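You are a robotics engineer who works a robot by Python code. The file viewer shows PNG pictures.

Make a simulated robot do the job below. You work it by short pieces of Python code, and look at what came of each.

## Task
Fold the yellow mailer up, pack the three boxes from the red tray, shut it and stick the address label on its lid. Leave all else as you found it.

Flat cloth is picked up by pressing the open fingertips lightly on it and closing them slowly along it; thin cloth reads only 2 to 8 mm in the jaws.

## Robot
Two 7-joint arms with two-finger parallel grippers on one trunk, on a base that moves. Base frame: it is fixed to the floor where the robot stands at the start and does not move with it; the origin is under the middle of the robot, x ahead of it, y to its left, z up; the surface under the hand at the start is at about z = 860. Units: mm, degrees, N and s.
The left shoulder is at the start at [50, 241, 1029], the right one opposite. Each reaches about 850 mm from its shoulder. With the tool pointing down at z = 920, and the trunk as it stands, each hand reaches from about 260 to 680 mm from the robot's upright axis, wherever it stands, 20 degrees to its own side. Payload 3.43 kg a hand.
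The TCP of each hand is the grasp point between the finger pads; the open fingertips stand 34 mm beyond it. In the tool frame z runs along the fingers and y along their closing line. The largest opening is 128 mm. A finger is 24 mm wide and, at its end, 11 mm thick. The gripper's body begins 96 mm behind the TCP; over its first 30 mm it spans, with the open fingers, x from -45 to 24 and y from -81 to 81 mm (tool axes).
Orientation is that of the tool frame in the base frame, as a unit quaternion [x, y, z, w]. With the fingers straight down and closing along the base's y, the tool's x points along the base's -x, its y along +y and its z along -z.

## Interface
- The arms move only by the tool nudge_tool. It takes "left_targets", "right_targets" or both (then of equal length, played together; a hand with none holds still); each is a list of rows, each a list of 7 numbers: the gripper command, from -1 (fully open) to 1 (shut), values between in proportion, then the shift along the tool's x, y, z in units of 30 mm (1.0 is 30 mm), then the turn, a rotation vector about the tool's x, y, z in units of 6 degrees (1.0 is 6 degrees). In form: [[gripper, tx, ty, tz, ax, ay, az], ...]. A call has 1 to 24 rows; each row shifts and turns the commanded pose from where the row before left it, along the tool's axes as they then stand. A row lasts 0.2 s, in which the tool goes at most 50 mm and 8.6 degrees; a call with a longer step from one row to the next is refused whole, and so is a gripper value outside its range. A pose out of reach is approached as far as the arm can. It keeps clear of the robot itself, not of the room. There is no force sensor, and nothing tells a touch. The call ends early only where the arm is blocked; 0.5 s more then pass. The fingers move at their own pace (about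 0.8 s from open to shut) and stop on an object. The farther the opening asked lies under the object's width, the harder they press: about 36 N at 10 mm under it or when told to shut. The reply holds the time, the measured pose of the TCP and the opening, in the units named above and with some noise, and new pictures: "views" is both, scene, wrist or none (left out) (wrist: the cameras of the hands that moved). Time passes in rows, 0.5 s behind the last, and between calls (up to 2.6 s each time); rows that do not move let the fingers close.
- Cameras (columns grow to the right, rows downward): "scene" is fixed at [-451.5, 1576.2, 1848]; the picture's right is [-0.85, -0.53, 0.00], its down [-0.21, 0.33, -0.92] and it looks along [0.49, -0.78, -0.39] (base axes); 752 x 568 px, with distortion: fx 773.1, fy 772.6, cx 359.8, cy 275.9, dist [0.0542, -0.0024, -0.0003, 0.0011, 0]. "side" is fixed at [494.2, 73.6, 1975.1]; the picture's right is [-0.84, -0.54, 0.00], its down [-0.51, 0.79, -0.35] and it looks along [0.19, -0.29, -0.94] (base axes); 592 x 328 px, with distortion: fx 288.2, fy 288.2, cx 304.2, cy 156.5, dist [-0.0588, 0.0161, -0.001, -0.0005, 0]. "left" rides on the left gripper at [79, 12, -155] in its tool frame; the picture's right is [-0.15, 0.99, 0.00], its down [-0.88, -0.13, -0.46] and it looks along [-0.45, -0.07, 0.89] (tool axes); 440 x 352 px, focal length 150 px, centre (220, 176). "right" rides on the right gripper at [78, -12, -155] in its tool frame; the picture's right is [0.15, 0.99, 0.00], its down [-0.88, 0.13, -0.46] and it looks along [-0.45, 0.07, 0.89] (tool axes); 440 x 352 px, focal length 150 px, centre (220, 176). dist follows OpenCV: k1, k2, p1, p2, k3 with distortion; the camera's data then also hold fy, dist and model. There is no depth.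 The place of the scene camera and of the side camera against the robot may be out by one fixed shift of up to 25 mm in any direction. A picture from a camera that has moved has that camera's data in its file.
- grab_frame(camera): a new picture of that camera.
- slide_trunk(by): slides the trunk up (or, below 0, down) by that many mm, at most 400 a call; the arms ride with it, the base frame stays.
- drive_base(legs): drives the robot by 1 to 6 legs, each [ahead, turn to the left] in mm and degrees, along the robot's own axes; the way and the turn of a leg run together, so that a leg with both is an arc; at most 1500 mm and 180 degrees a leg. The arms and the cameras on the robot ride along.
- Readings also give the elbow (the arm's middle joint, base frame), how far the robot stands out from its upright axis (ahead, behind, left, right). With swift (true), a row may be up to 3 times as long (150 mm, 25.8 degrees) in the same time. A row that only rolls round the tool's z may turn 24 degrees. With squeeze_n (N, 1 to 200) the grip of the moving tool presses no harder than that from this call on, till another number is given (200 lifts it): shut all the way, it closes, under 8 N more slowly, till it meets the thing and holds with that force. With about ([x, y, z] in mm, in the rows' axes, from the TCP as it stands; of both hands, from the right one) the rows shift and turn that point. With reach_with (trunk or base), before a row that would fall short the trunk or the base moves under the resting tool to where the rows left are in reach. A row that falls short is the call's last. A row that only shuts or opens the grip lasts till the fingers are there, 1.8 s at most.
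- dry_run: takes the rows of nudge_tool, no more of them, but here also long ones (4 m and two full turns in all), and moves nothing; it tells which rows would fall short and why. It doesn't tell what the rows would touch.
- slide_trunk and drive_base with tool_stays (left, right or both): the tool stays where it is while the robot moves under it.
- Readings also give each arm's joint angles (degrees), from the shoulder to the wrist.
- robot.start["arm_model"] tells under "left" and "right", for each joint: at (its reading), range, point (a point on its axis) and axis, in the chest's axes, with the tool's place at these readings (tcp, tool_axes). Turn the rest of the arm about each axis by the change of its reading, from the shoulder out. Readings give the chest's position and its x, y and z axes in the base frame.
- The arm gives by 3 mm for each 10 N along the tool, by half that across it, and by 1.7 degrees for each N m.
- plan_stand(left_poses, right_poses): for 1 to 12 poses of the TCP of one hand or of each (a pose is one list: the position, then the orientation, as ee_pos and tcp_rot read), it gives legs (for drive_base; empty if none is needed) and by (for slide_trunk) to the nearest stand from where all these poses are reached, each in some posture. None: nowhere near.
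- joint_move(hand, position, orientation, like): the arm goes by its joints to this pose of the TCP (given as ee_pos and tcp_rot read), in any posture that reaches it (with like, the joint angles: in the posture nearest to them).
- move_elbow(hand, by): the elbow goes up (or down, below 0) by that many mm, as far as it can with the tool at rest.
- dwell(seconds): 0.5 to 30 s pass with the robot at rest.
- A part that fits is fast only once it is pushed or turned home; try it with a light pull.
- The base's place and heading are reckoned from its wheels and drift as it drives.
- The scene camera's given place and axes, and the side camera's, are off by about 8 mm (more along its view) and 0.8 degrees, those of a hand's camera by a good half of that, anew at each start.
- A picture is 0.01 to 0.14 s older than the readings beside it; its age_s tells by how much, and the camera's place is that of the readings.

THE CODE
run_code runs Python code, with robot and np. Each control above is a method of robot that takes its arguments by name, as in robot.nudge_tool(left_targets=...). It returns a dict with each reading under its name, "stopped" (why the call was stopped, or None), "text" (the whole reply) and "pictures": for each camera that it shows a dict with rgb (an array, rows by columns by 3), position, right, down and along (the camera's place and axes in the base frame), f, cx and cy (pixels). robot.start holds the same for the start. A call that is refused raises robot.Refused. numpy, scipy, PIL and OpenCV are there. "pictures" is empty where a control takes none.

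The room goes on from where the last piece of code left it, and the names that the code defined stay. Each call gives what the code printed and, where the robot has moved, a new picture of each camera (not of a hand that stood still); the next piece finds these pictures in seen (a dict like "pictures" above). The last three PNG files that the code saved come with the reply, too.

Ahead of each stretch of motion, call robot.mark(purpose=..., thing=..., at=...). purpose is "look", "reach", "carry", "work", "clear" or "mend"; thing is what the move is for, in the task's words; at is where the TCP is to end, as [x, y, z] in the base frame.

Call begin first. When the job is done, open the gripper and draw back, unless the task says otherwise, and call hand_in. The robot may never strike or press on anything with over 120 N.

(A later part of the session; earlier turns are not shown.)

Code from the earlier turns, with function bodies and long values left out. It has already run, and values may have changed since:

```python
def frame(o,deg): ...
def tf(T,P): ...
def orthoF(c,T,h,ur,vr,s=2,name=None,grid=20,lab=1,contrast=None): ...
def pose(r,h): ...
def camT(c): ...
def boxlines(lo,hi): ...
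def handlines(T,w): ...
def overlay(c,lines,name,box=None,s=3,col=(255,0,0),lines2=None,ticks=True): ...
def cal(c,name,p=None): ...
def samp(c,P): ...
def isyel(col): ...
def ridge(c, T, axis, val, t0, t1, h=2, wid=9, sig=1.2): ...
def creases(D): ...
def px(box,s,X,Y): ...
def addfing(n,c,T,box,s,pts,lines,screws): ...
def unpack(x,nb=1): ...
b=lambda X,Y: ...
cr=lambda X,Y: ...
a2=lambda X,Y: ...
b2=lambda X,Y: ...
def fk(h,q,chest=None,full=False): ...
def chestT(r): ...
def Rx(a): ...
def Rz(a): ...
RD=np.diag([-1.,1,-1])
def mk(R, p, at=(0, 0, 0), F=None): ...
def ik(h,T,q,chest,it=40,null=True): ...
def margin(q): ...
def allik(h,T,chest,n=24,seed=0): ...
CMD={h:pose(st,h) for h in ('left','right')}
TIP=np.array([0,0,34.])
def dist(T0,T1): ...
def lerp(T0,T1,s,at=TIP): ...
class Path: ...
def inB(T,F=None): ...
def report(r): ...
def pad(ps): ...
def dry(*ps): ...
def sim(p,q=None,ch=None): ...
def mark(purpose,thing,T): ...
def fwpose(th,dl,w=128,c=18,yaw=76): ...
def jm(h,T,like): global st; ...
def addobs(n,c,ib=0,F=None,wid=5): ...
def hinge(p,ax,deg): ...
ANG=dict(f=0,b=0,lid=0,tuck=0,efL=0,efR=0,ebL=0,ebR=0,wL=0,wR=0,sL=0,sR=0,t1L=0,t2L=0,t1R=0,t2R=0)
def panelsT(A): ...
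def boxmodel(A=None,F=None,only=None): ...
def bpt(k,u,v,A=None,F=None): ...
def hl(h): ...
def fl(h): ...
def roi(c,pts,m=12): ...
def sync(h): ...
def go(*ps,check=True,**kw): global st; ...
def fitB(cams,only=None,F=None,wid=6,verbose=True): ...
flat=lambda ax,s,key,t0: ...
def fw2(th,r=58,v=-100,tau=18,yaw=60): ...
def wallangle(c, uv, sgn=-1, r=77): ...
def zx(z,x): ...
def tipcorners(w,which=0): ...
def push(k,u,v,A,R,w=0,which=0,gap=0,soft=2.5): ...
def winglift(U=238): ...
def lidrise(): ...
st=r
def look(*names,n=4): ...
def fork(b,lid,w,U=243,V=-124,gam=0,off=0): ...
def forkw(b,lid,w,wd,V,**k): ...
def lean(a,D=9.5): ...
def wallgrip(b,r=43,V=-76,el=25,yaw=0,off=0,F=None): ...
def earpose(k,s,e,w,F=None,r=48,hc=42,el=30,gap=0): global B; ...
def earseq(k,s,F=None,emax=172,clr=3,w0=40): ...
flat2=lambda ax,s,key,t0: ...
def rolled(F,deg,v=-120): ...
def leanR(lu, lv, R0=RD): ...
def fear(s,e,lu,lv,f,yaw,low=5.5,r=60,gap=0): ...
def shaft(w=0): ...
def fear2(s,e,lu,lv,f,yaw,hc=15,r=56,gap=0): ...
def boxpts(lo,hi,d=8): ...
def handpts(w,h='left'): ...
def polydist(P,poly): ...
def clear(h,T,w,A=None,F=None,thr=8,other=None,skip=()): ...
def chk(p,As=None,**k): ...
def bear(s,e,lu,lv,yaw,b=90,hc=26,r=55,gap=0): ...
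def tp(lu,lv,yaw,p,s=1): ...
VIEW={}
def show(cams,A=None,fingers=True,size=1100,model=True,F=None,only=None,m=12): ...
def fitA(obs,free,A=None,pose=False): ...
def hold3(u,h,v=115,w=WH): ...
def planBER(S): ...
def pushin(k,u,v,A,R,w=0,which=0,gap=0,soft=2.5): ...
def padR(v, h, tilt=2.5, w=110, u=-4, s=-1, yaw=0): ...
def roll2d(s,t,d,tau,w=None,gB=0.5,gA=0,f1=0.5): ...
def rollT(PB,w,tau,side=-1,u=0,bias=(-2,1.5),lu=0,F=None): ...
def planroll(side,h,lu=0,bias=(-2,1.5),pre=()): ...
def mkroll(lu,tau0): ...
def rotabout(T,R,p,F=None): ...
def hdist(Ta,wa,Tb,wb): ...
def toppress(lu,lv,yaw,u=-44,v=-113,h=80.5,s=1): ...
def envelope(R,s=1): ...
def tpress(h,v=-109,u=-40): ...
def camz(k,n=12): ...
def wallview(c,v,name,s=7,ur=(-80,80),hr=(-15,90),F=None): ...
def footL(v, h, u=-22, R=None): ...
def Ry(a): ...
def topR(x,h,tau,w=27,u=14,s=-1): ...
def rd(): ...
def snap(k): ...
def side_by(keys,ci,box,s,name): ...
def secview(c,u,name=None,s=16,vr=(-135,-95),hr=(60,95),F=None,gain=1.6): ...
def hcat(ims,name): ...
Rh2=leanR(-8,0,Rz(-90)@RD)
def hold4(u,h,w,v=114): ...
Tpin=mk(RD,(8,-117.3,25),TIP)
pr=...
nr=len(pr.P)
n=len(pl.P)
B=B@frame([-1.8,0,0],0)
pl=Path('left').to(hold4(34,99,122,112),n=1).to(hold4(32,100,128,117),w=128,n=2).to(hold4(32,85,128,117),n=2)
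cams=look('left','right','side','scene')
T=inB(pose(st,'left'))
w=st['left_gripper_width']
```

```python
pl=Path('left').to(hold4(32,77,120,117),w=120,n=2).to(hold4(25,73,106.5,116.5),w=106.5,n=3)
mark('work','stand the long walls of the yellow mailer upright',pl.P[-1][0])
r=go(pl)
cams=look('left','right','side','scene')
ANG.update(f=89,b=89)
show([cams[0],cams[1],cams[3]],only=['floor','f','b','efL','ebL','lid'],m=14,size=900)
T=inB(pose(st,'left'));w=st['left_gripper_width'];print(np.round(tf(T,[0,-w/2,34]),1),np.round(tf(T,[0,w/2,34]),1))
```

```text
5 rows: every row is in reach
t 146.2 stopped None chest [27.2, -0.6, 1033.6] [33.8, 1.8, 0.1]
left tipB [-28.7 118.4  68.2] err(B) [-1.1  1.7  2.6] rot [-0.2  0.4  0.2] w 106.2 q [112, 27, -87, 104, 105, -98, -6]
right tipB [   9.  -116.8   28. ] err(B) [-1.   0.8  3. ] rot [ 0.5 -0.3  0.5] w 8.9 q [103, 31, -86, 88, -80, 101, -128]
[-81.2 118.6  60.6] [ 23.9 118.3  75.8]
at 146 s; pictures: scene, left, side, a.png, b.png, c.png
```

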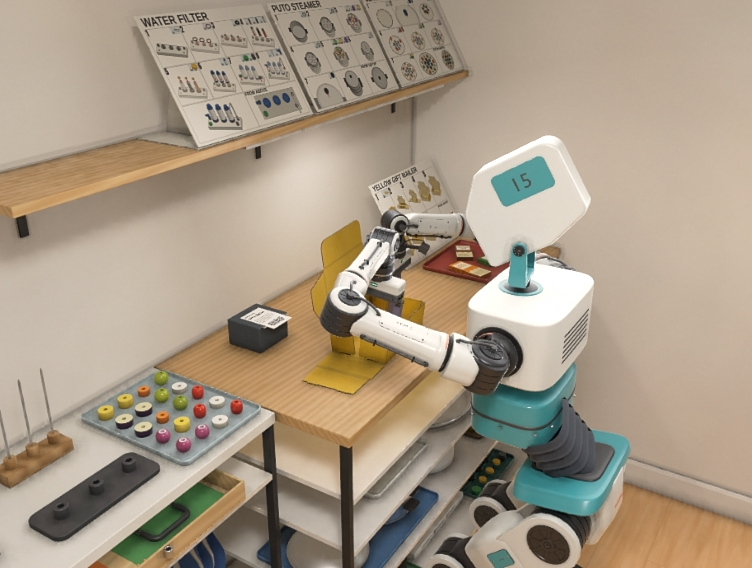

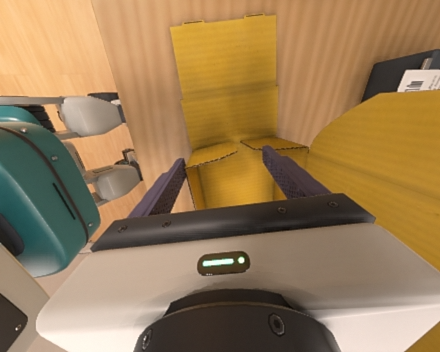

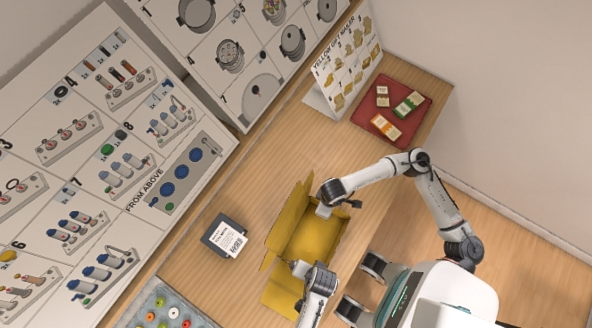

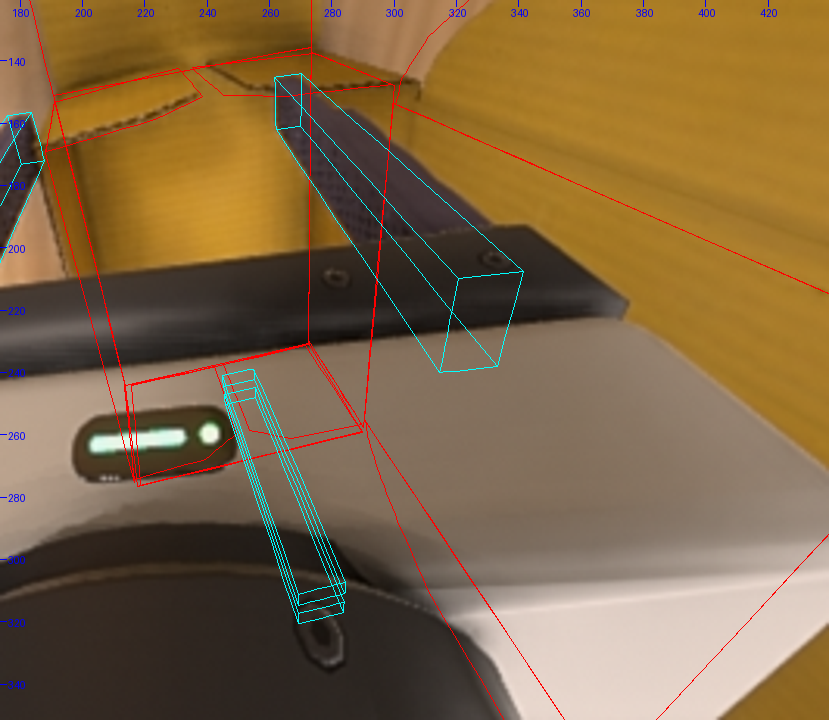

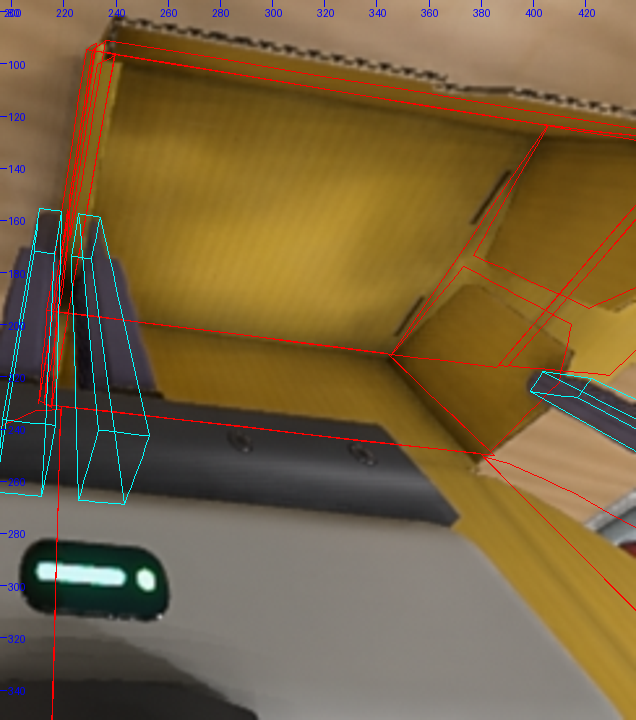

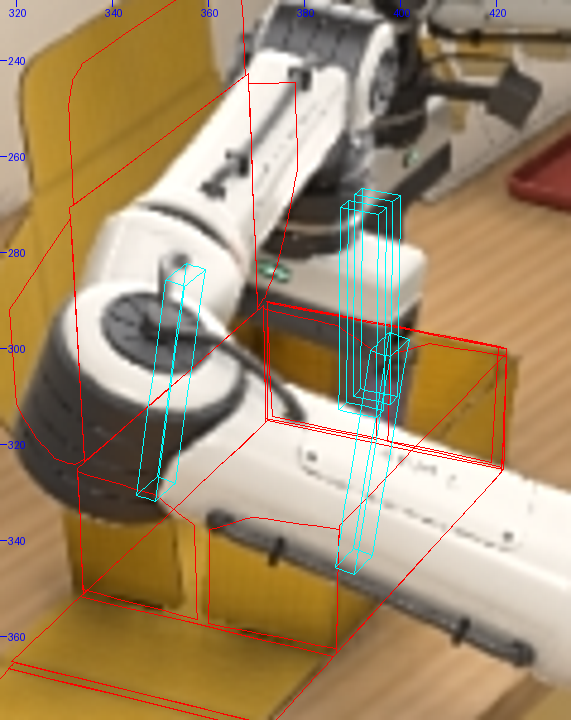

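```python
B=B@frame([9,-117,0],-0.6)@frame([-9,117,0],0)
pr=Path('right').to(mk(RD,(8,-117.3,30),TIP),w=13,n=1)
pl=Path('left').to(hold4(25,82,109,117),w=109,n=1).to(hold4(33.5,82,117,117),w=117,n=1).to(hold4(33.5,76.5,117,117),n=2).to(hold4(26.5,71.5,106,116.5),w=106,n=4)
mark('work','stand the long walls of the yellow mailer upright',pl.P[-1][0])
r=go(pl,pr)
cams=look('left','right','side','scene')
show([cams[0],cams[1],cams[3]],only=['floor','f','b','efL','ebL','lid'],m=14,size=900)
T=inB(pose(st,'left'));w=st['left_gripper_width'];print(np.round(tf(T,[0,-w/2,34]),1),np.round(tf(T,[0,w/2,34]),1))
```

```text
8 rows: every row is in reach
t 149.3 stopped None chest [27.6, -0.7, 1033.5] [33.8, 1.8, 0.1]
left tipB [-27.  117.2  65.3] err(B) [-1.2  0.5  1.1] rot [-0.5  0.4 -0. ] w 105.8 q [112, 27, -86, 103, 104, -98, -6]
right tipB [   7.6 -116.5   29.6] err(B) [-0.3  0.8 -0.4] rot [-0.   0.1  0.1] w 13.5 q [103, 31, -85, 88, -79, 102, -127]
[-79.3 117.2  57.5] [ 25.4 117.2  73.1]
at 149 s; pictures: scene, right, left, side, a.png, b.png, c.png
```

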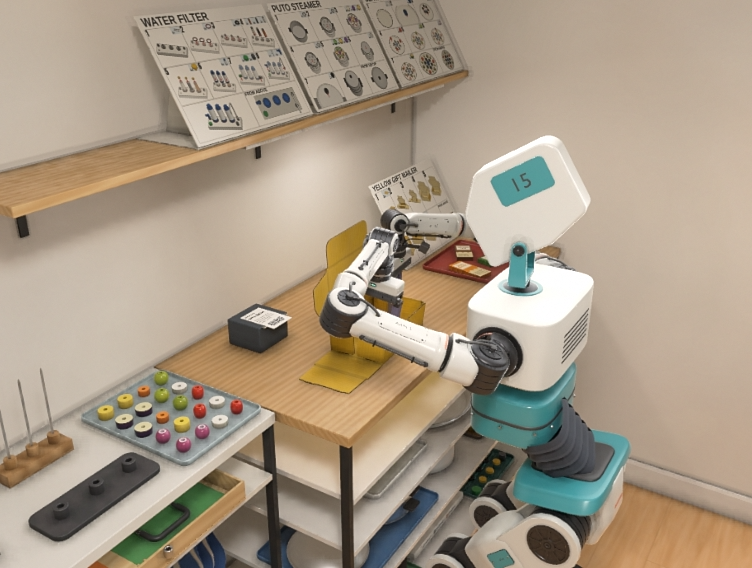

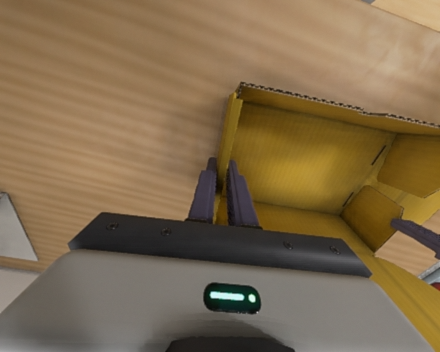

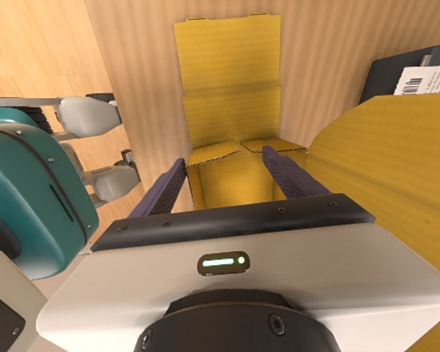

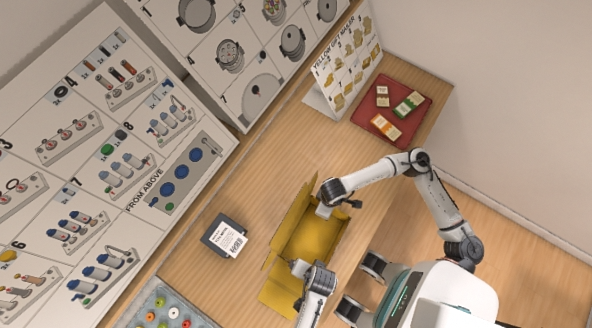

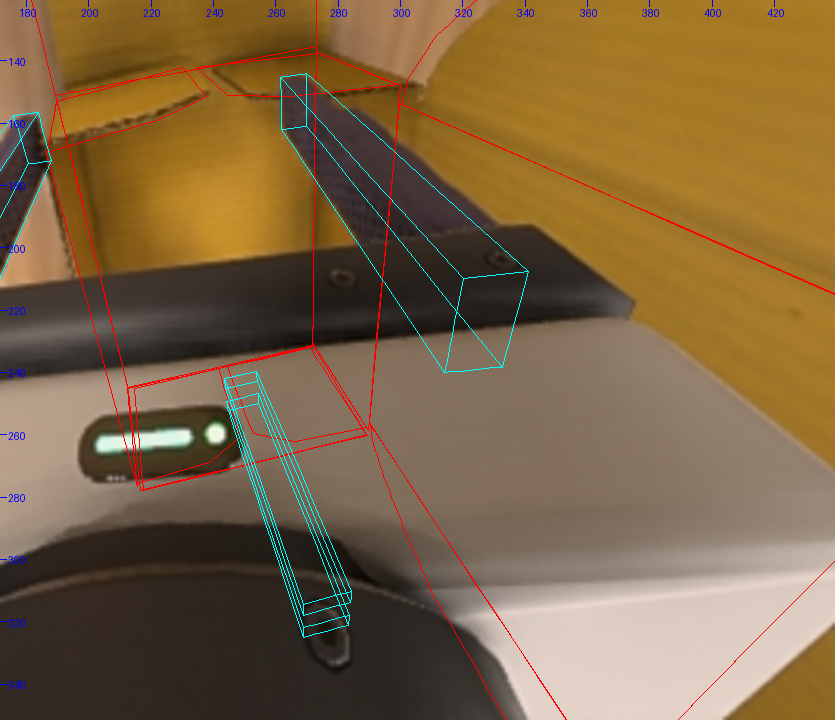

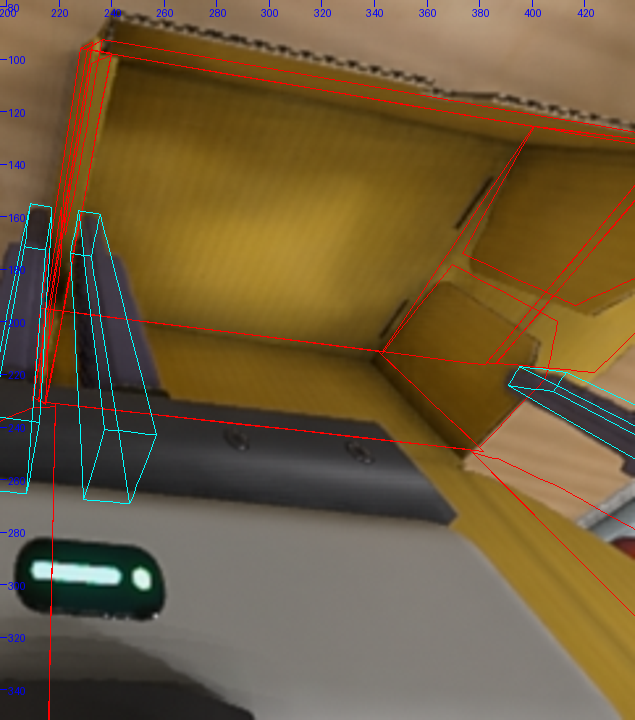

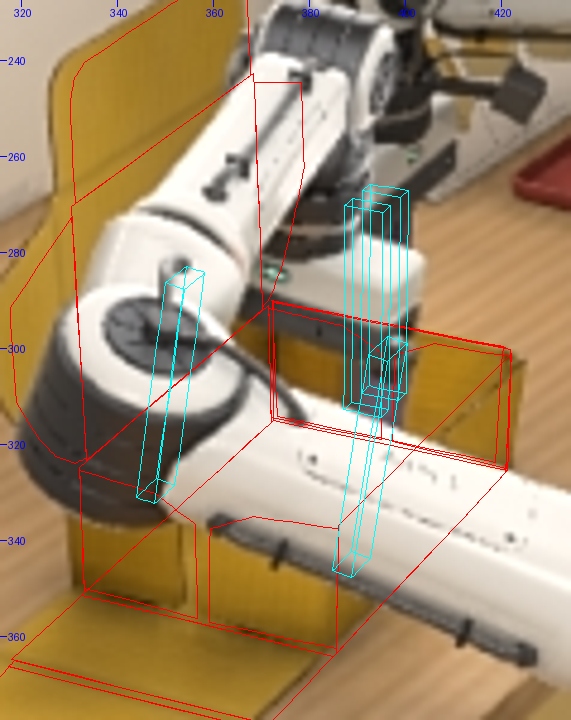

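```python
obs=[('b','f',(-153,-117),(112,17)),('b','floor',(76,120),(375,360)),('b','floor',(-56,114),(492,178)),('b','floor',(-24,114),(457,227)),('b','floor',(24,114),(407,300)),('b','floor',(56,114),(381,337)),('b','b',(153,117),(463,470)),('b','f',(-153,0),(458,93)),
('a','b',(153,117),(421,87)),('a','f',(-153,117),(50,142)),('a','floor',(76,120),(332,42)),('a','floor',(-76,120),(62,93)),('a','efL',(-136,189.5),(213,92)),('a','ebL',(79,189.5),(214,66)),
('c','lid',(302,109),(53,205)),('c','floor',(76,120),(72,592)),('c','floor',(-76,120),(326,657)),('c','f',(-153,-117),(520,358))]
a,F=fitA(obs,['f','b','efL','ebL'],pose=True)
Ti=np.linalg.inv(F);T=Ti@pose(st,'left');print(np.round(tf(T,[0,-53,34]),1),np.round(tf(T,[0,53,34]),1),np.round(tf(Ti@pose(st,'right'),TIP),1))
```

```text
{'f': 84.0, 'b': 86.8, 'efL': 82.1, 'ebL': 85.6} [ 4.37 -0.38 -1.62] [ 0.4  1.  -0.7 -0.  -0.5 -0.5 -1.   0.9  0.3 -1.1 -0.1 -0.3  1.  -2.5  2.   0.4  0.6  0.1 -0.7  2.3 -1.   2.2  2.1 -1.1  0.2 -0.  -0.8 -0.  -1.2 -1.  -0.
 -0.4 -1.5 -0.5 -0.3 -0.1]
[-87.  115.2  57.5] [ 17.8 118.2  73.1] [   6.5 -116.    29.6]
at 149 s; pictures: none, as the robot has not moved
```

```python
B=F.copy();ANG.update(a)
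Tpin=rotabout(mk(RD,(7,-117,30),TIP),Rx(0.8),(7,-117,64))
pr=Path('right').to(Tpin,w=0,n=1)
pl=Path('left').wait(4).to(hold4(20,77,106,117),n=1).to(hold4(29,77,106,117),n=3).to(hold4(29,70.5,106,117),n=2)
mark('work','stand the long walls of the yellow mailer upright',pl.P[-1][0])
r=go(pl,pr,squeeze_n=200)
cams=look('left','right','side','scene')
ANG.update(f=89,b=89)
show([cams[0],cams[1],cams[3]],only=['floor','f','b','efL','ebL','lid'],m=14,size=900)
T=inB(pose(st,'left'));w=st['left_gripper_width'];print(np.round(tf(T,[0,-w/2,34]),1),np.round(tf(T,[0,w/2,34]),1))
```

```text
10 rows: every row is in reach
t 151.6 stopped None chest [27.5, -0.6, 1033.7] [33.8, 1.8, 0.1]
left tipB [-23.8 117.9  67.7] err(B) [-0.4  0.8  4.5] rot [-0.   0.1  0.2] w 106.5 q [111, 27, -86, 101, 103, -98, -10]
right tipB [   7.1 -116.2   29. ] err(B) [-0.1  0.8 -1. ] rot [ 0.8 -0.4  1.3] w 8.2 q [103, 32, -85, 88, -80, 101, -125]
[-76.6 118.1  60.2] [ 28.9 117.7  75.1]
at 152 s; pictures: scene, right, left, side, a.png, b.png, c.png
```

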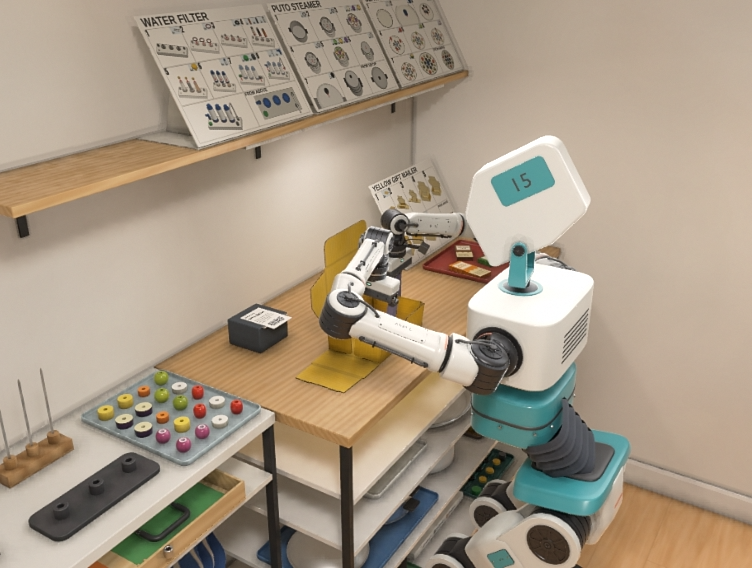

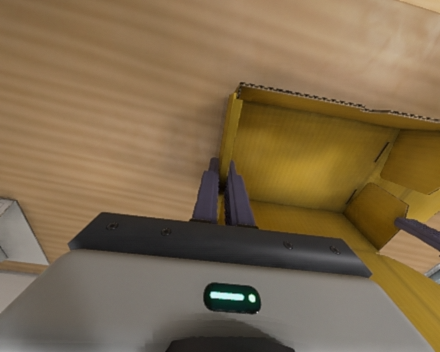

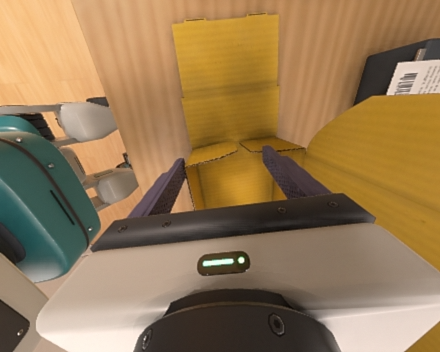

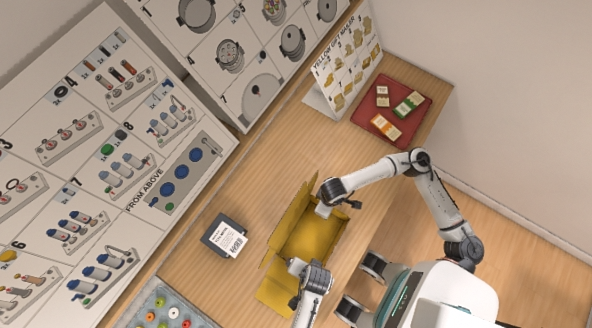

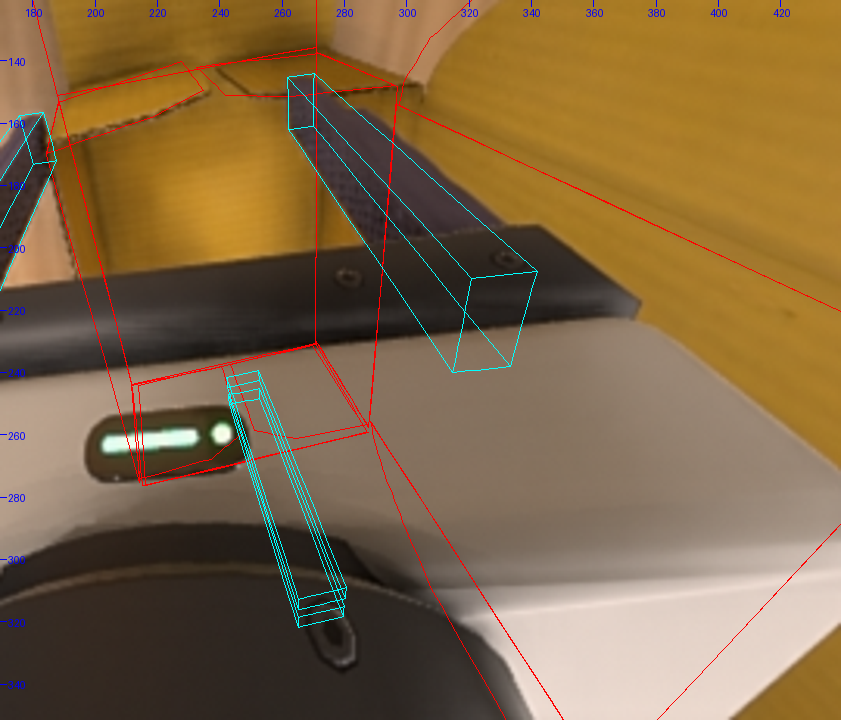

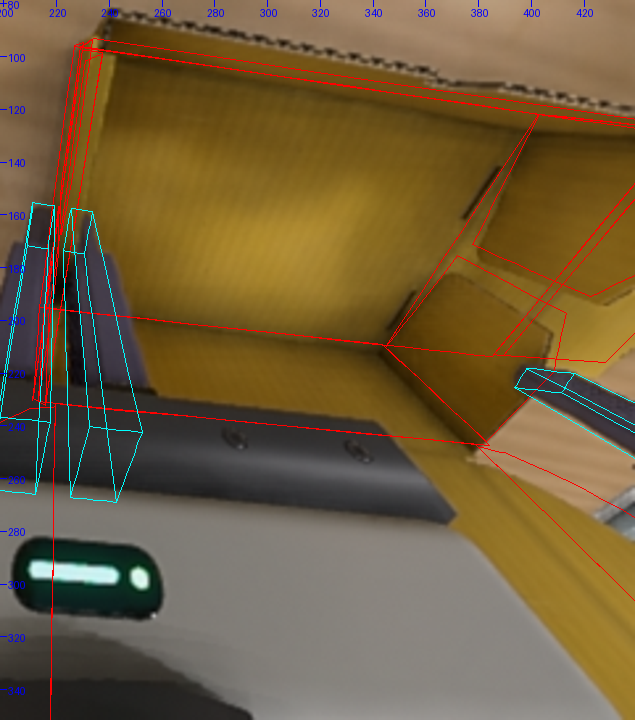

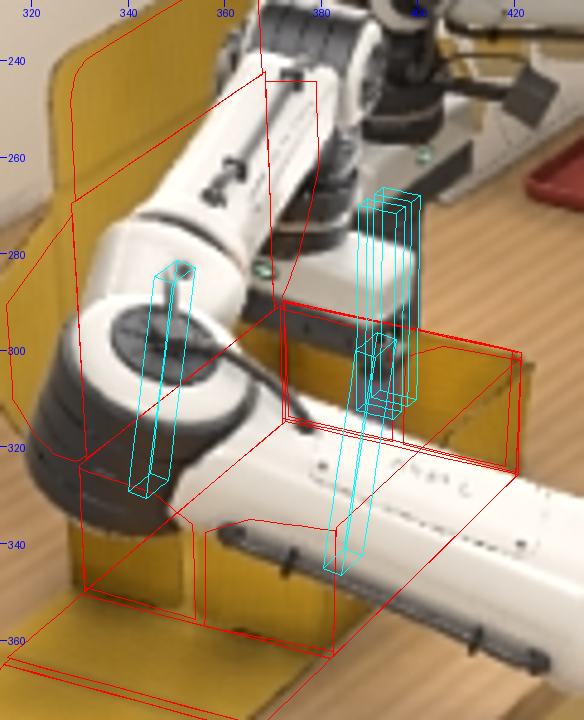

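```python
obs=[('b','f',(-153,-117),(110,15)),('b','floor',(76,120),(385,350)),('b','floor',(-56,114),(500,167)),('b','floor',(-24,114),(464,218)),('b','floor',(24,114),(415,292)),('b','floor',(56,114),(389,328)),('b','b',(153,117),(470,457)),('b','f',(-153,0),(462,87)),
('a','b',(153,117),(421,87)),('a','f',(-153,117),(49,142)),('a','floor',(76,120),(332,42)),('a','floor',(-76,120),(62,92)),('a','efL',(-136,189.5),(211,90)),('a','ebL',(79,189.5),(214,66)),
('c','lid',(302,109),(55,205)),('c','floor',(76,120),(71,588)),('c','floor',(-76,120),(319,652)),('c','f',(-153,-117),(533,365))]
a,F=fitA(obs,['f','b','efL','ebL'],pose=True)
Ti=np.linalg.inv(F);T=Ti@pose(st,'left');print(np.round(tf(T,[0,-53,34]),1),np.round(tf(T,[0,53,34]),1),np.round(tf(Ti@pose(st,'right'),TIP),1))
A_={**ANG,**a}
for p in ((151,117),(148.5,165),(136,189.5)): print(np.round(tf(Ti,bpt('ebL',*p,A_,F)),1))
secview(cams[1],0,'a.png',vr=(100,140),hr=(60,95),F=F)
wallview(cams[1],119,'a.png',F=F,hr=(-5,110))
wallview(cams[3],119,'b.png',F=F,hr=(-5,110))
```

```text
{'f': 85.2, 'b': 86.7, 'efL': 82.3, 'ebL': 86.2} [ 2.93  0.93 -1.89] [-0.3  1.  -2.2  1.  -0.5 -0.8 -0.9  0.4 -0.3 -1.2 -0.8  0.3  1.8 -0.   2.3 -0.2 -0.8 -0.1 -0.3  1.5 -1.3  1.8  2.  -1.4  0.3 -0.1 -1.2  0.  -1.4 -1.5  0.4
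  0.4 -0.6  1.4 -1.  -0.7]
[-83.1 114.5  60.2] [ 21.8 117.6  75.1] [   8.1 -116.9   29. ]
[ 80.4 117.   75.9]
[ 32.4 120.2  76.2]
[  7.3 121.8  65.1]
at 152 s; pictures: a.png, b.png
```

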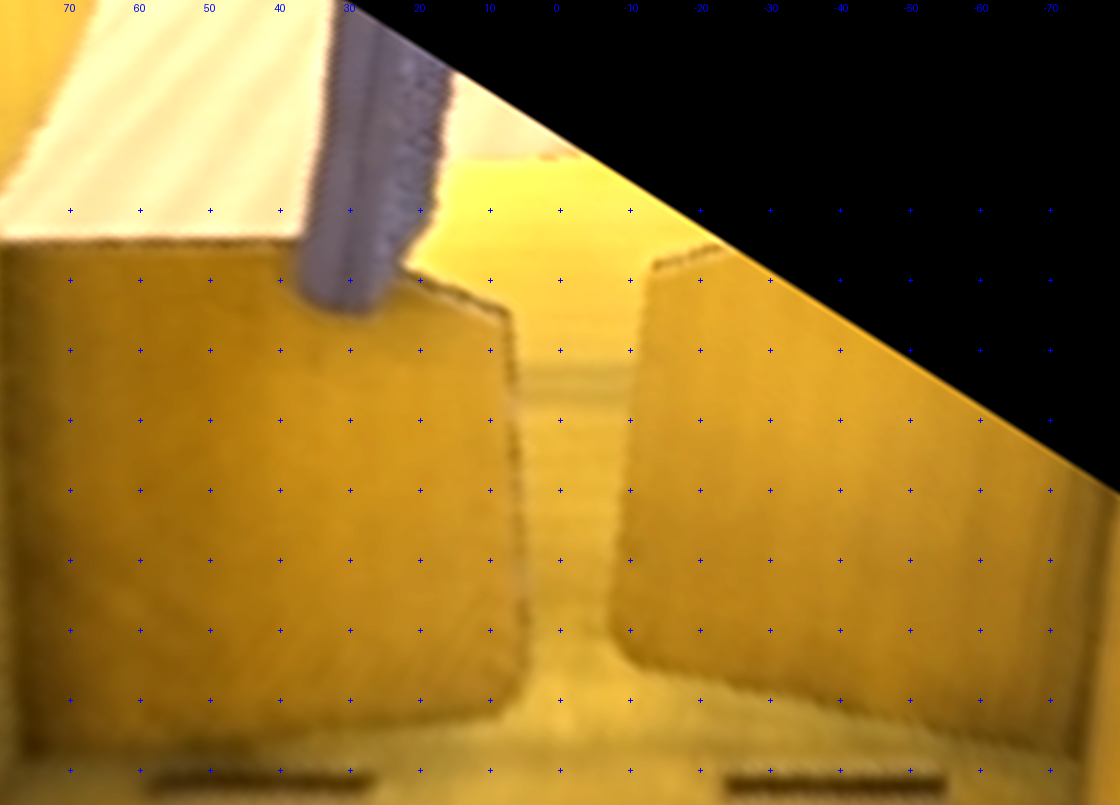

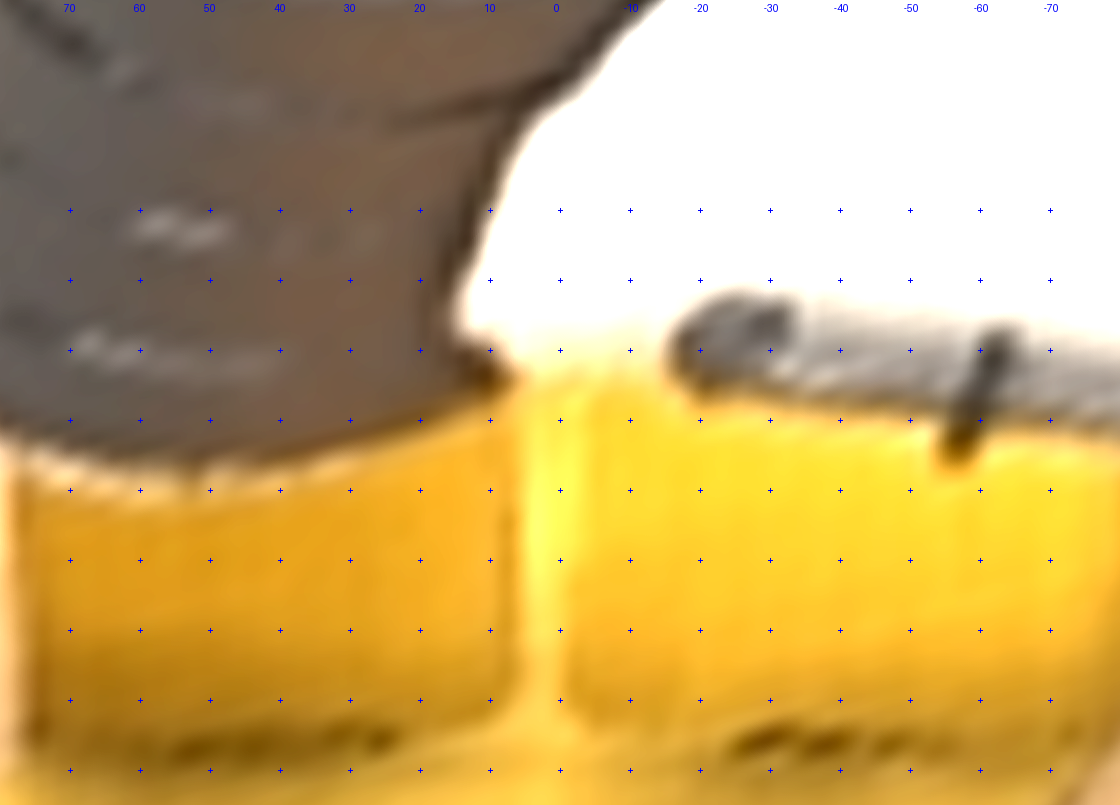

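```python
B=F.copy();ANG.update(a)
print(np.round(tf(inB(CMD['left']),[0,53,34]),1))
pr=Path('right').to(mk(RD,(6,-117.5,27),TIP),w=13.5,n=1)
pl=Path('left').wait(1).to(hold4(20.5,65,106,117.5),n=3).to(hold4(20.5,65,100,117.5),w=100,n=2)
mark('work','stand the long walls of the yellow mailer upright',pl.P[-1][0])
r=go(pl,pr)
cams=look('left','right','side','scene')
ANG.update(f=89,b=90)
show([cams[0],cams[1],cams[3]],only=['floor','f','b','efL','ebL','lid'],m=14,size=900)
T=inB(pose(st,'left'));w=st['left_gripper_width'];print(np.round(tf(T,[0,-w/2,34]),1),np.round(tf(T,[0,w/2,34]),1))
```

```text
[ 22.2 116.9  70.5]
6 rows: every row is in reach
t 153.4 stopped None chest [28.0, -0.4, 1035.5] [33.8, 1.8, 0.1]
left tipB [-29.5 115.8  64.4] err(B) [-0.8 -1.7  6.3] rot [-0.6 -0.   0. ] w 99.8 q [111, 28, -87, 102, 102, -96, -12]
right tipB [   5.3 -116.8   25.9] err(B) [-0.8  0.8 -1.1] rot [ 0.1 -0.1 -0.1] w 13.6 q [102, 32, -86, 90, -80, 101, -124]
[-78.8 115.8  56.9] [ 19.9 115.8  71.9]
at 153 s; pictures: scene, right, left, side, a.png, b.png, c.png
```

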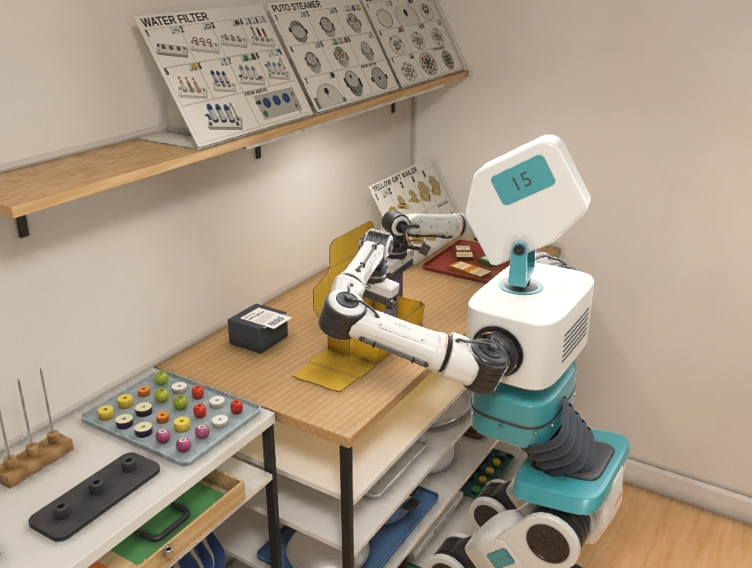

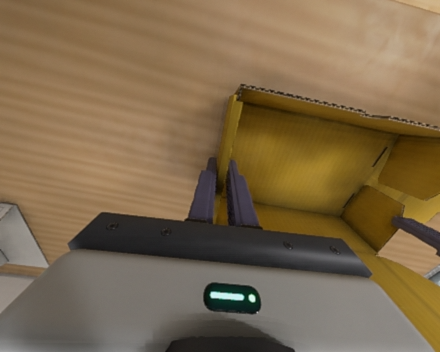

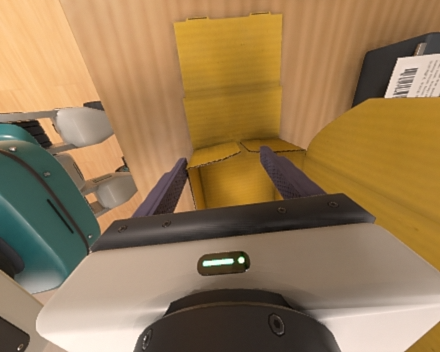

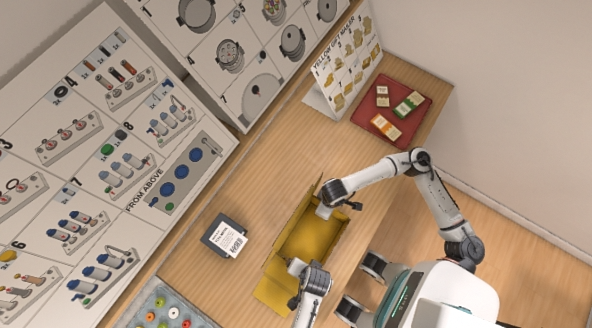

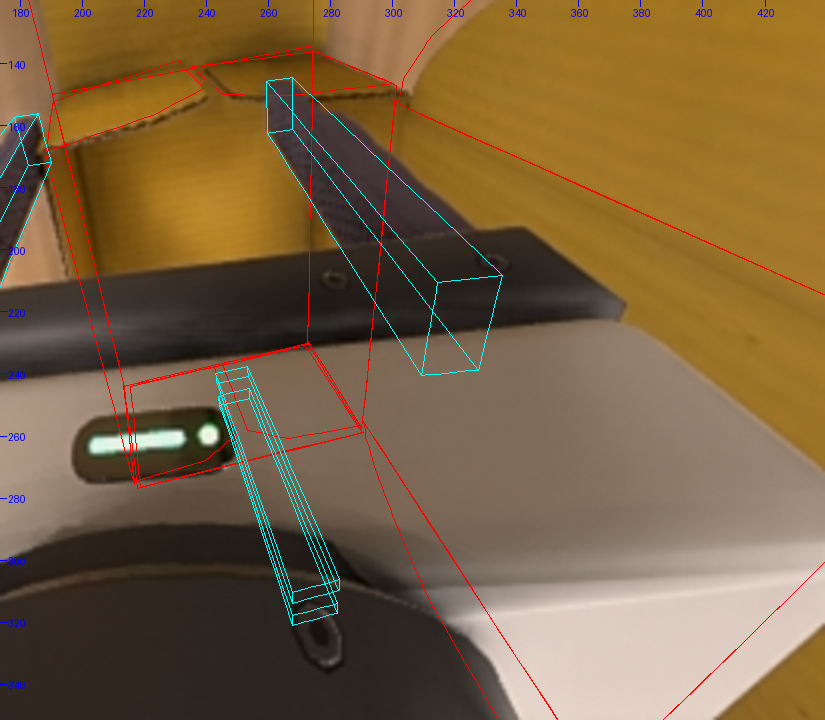

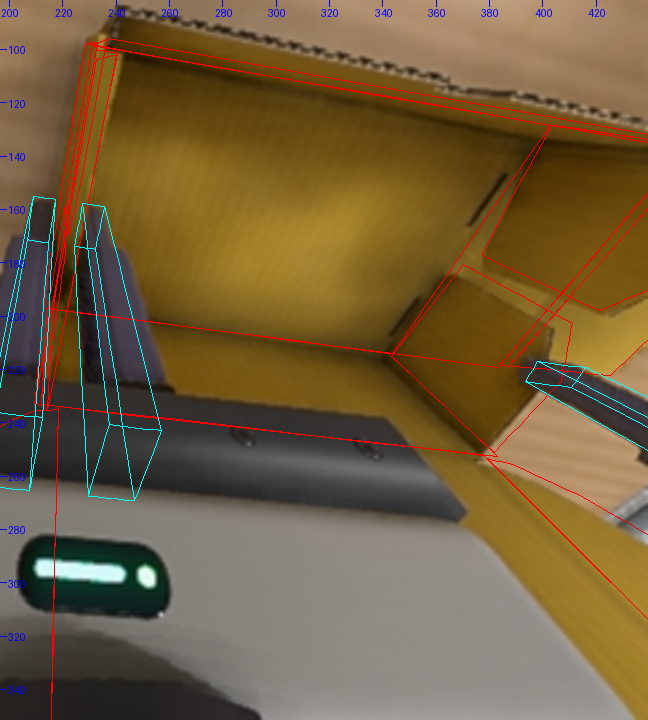

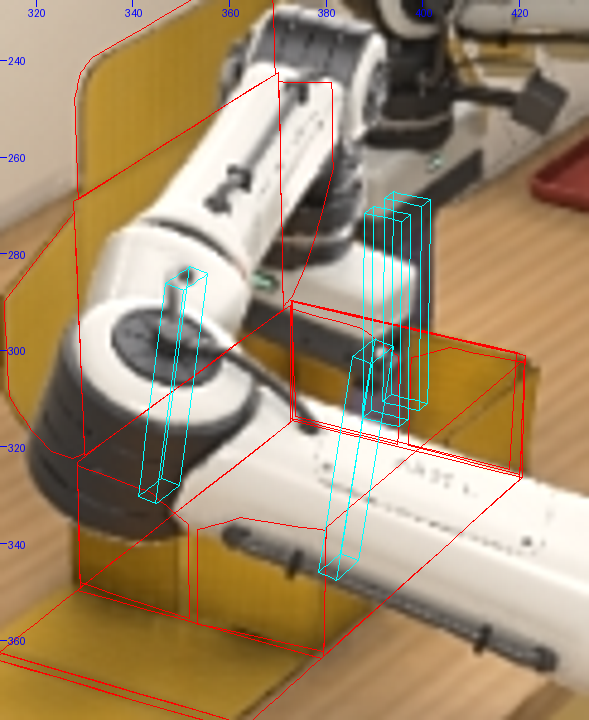

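```python
pl=Path('left').to(hold4(20.2,65,94.5,117.5),w=94.5,n=2)
r=go(pl)
B=B@frame([6,-117,0],-0.8)@frame([-6,117,0],0)
cams=look('left','right','side','scene')
show([cams[0],cams[1],cams[3]],only=['floor','f','b','efL','ebL','lid'],m=14,size=900)
T=inB(pose(st,'left'));w=st['left_gripper_width'];print(np.round(tf(T,[0,-w/2,34]),1),np.round(tf(T,[0,w/2,34]),1))
```

```text
2 rows: every row is in reach
t 154.2 stopped None chest [28.3, -0.5, 1035.3] [33.8, 1.8, 0.1]
left tipB [-27.1 118.   60.4] err(B) [-0.8  0.4  1.9] rot [-0.6  0.3  0.1] w 94.1 q [111, 27, -87, 102, 102, -97, -12]
right tipB [   5.5 -117.    25.7] err(B) [-0.6  0.5 -1.3] rot [ 0.  -0.2  0. ] w 13.6 q [102, 32, -86, 90, -80, 101, -124]
[-76.9 117.   53.4] [ 16.2 118.1  67.4]
at 154 s; pictures: scene, left, side, a.png, b.png, c.png
```

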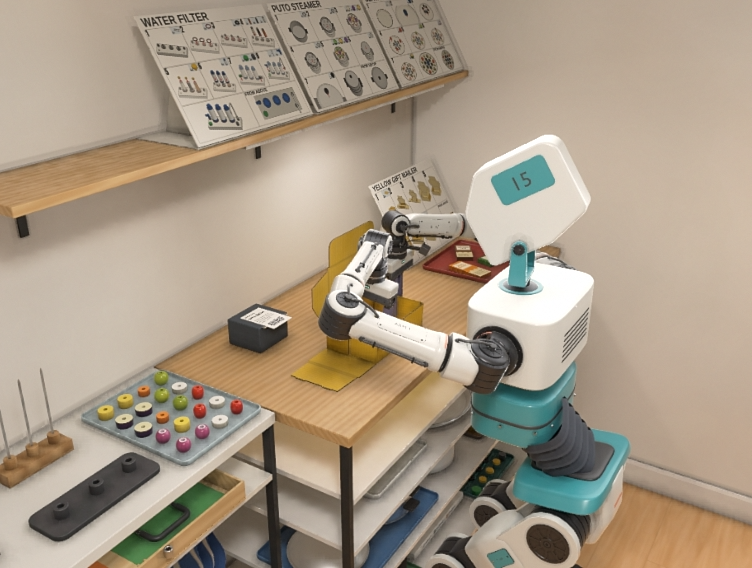

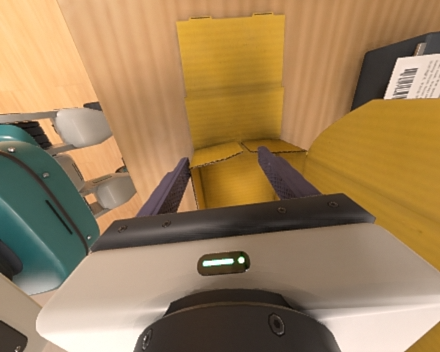

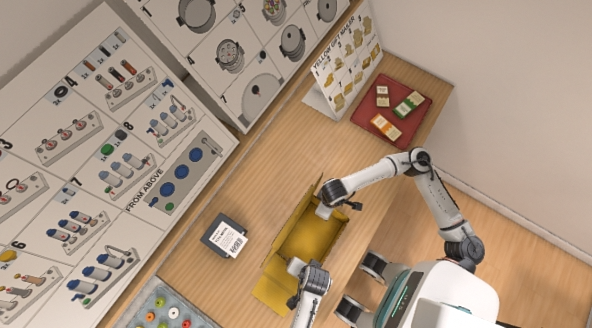

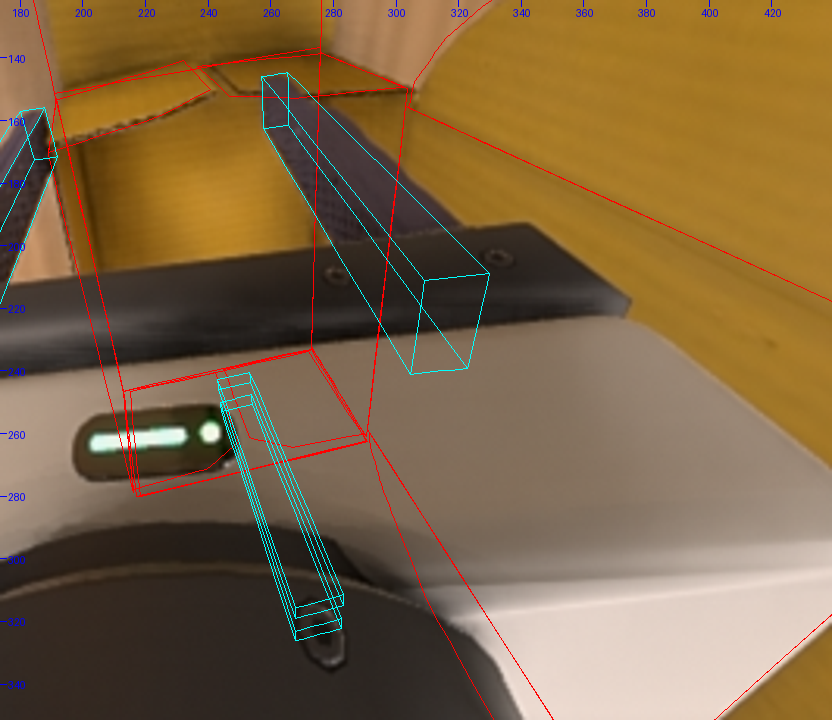

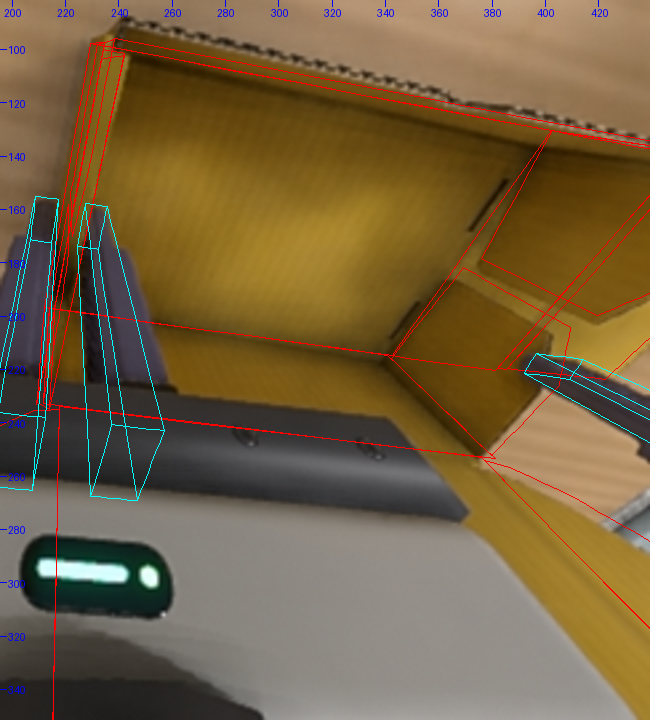

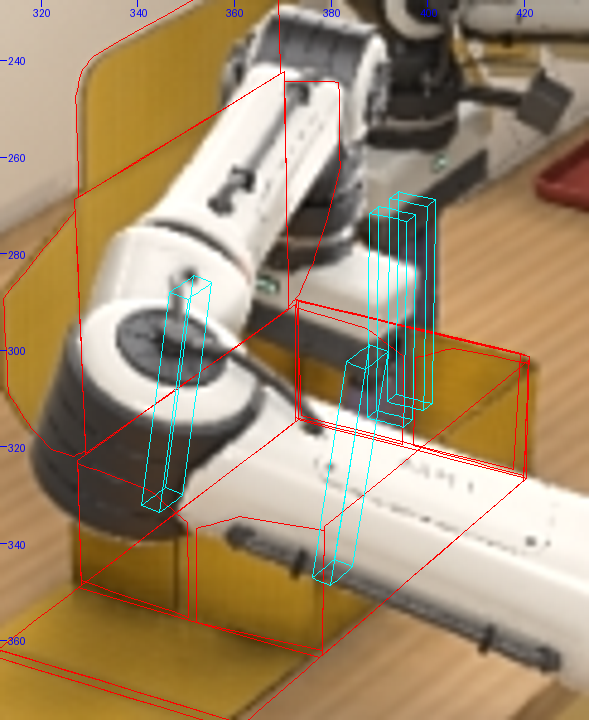

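```python
show([cams[1]],only=['floor','f'],m=10,size=1300,model=False,fingers=False)
```

```text
at 154 s; pictures: a.png
```

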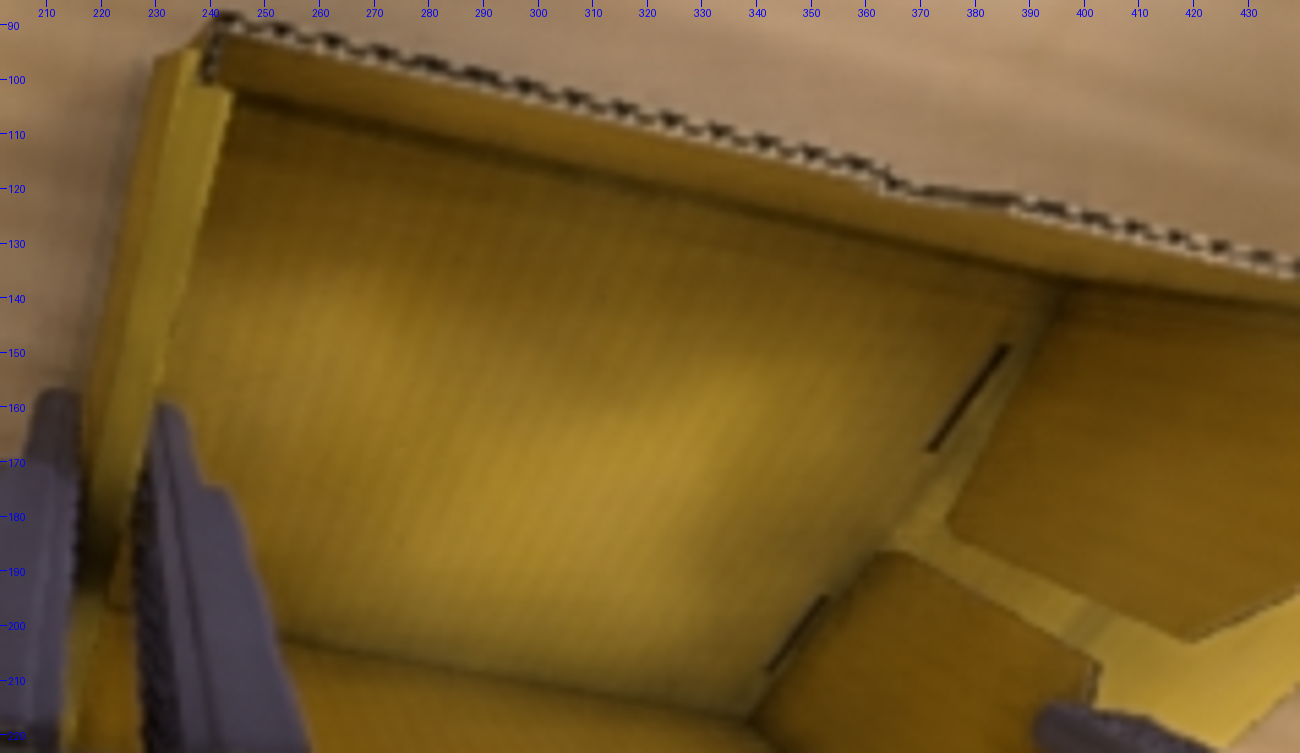

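```python
obs=[('a','f',(-153,-117),(225,20)),('a','floor',(-76,120),(1066,281)),('a','floor',(-56,114),(1006,346)),('a','floor',(-24,114),(931,450)),('a','floor',(24,114),(826,596)),('a','floor',(56,114),(769,671)),('a','floor',(76,120),(750,718)),('a','sR',(-76,-198),(190,52)),('a','ebL',(136,189.5),(1100,665))]
VIEW['b']=(cams[0],[173,122,440,352],3.13);VIEW['c']=(cams[3],VIEW['c'][1],VIEW['c'][2])
obs+=[('c','floor',(76,120),(74,586)),('c','floor',(-76,120),(315,650)),('c','lid',(302,109),(79,202))]
a,F=fitA(obs,['f','b','ebL'],pose=True)
Ti=np.linalg.inv(F);T=Ti@pose(st,'left');print(np.round(tf(T,[0,-47,34]),1),np.round(tf(T,[0,47,34]),1),np.round(tf(Ti@pose(st,'right'),TIP),1));print(F)
B=F.copy();ANG.update(a)
show([cams[0],cams[2]],only=['floor','f','b','efL','ebL','t2L'],m=14,size=900)
```

```text
{'f': 86.2, 'b': 91.4, 'ebL': 86.9} [ 2.71 -1.55 -2.01] [-0.7 -0.2  2.6 -1.2 -0.3 -0.2 -1.   0.6 -0.4 -0.7 -0.8  0.3 -0.4  0.6  0.4  0.5  0.1 -0.6 -0.4 -0.9 -1.7  1.1 -0.3 -1.1]
[-83.6 115.7  53.4] [  9.2 120.1  67.4] [   6.9 -115.3   25.7]
[[  1.     0.     0.   507.93]
 [ -0.     1.     0.   -31.66]
 [  0.     0.     1.   859.68]
 [  0.     0.     0.     1.  ]]
at 154 s; pictures: a.png, b.png
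```

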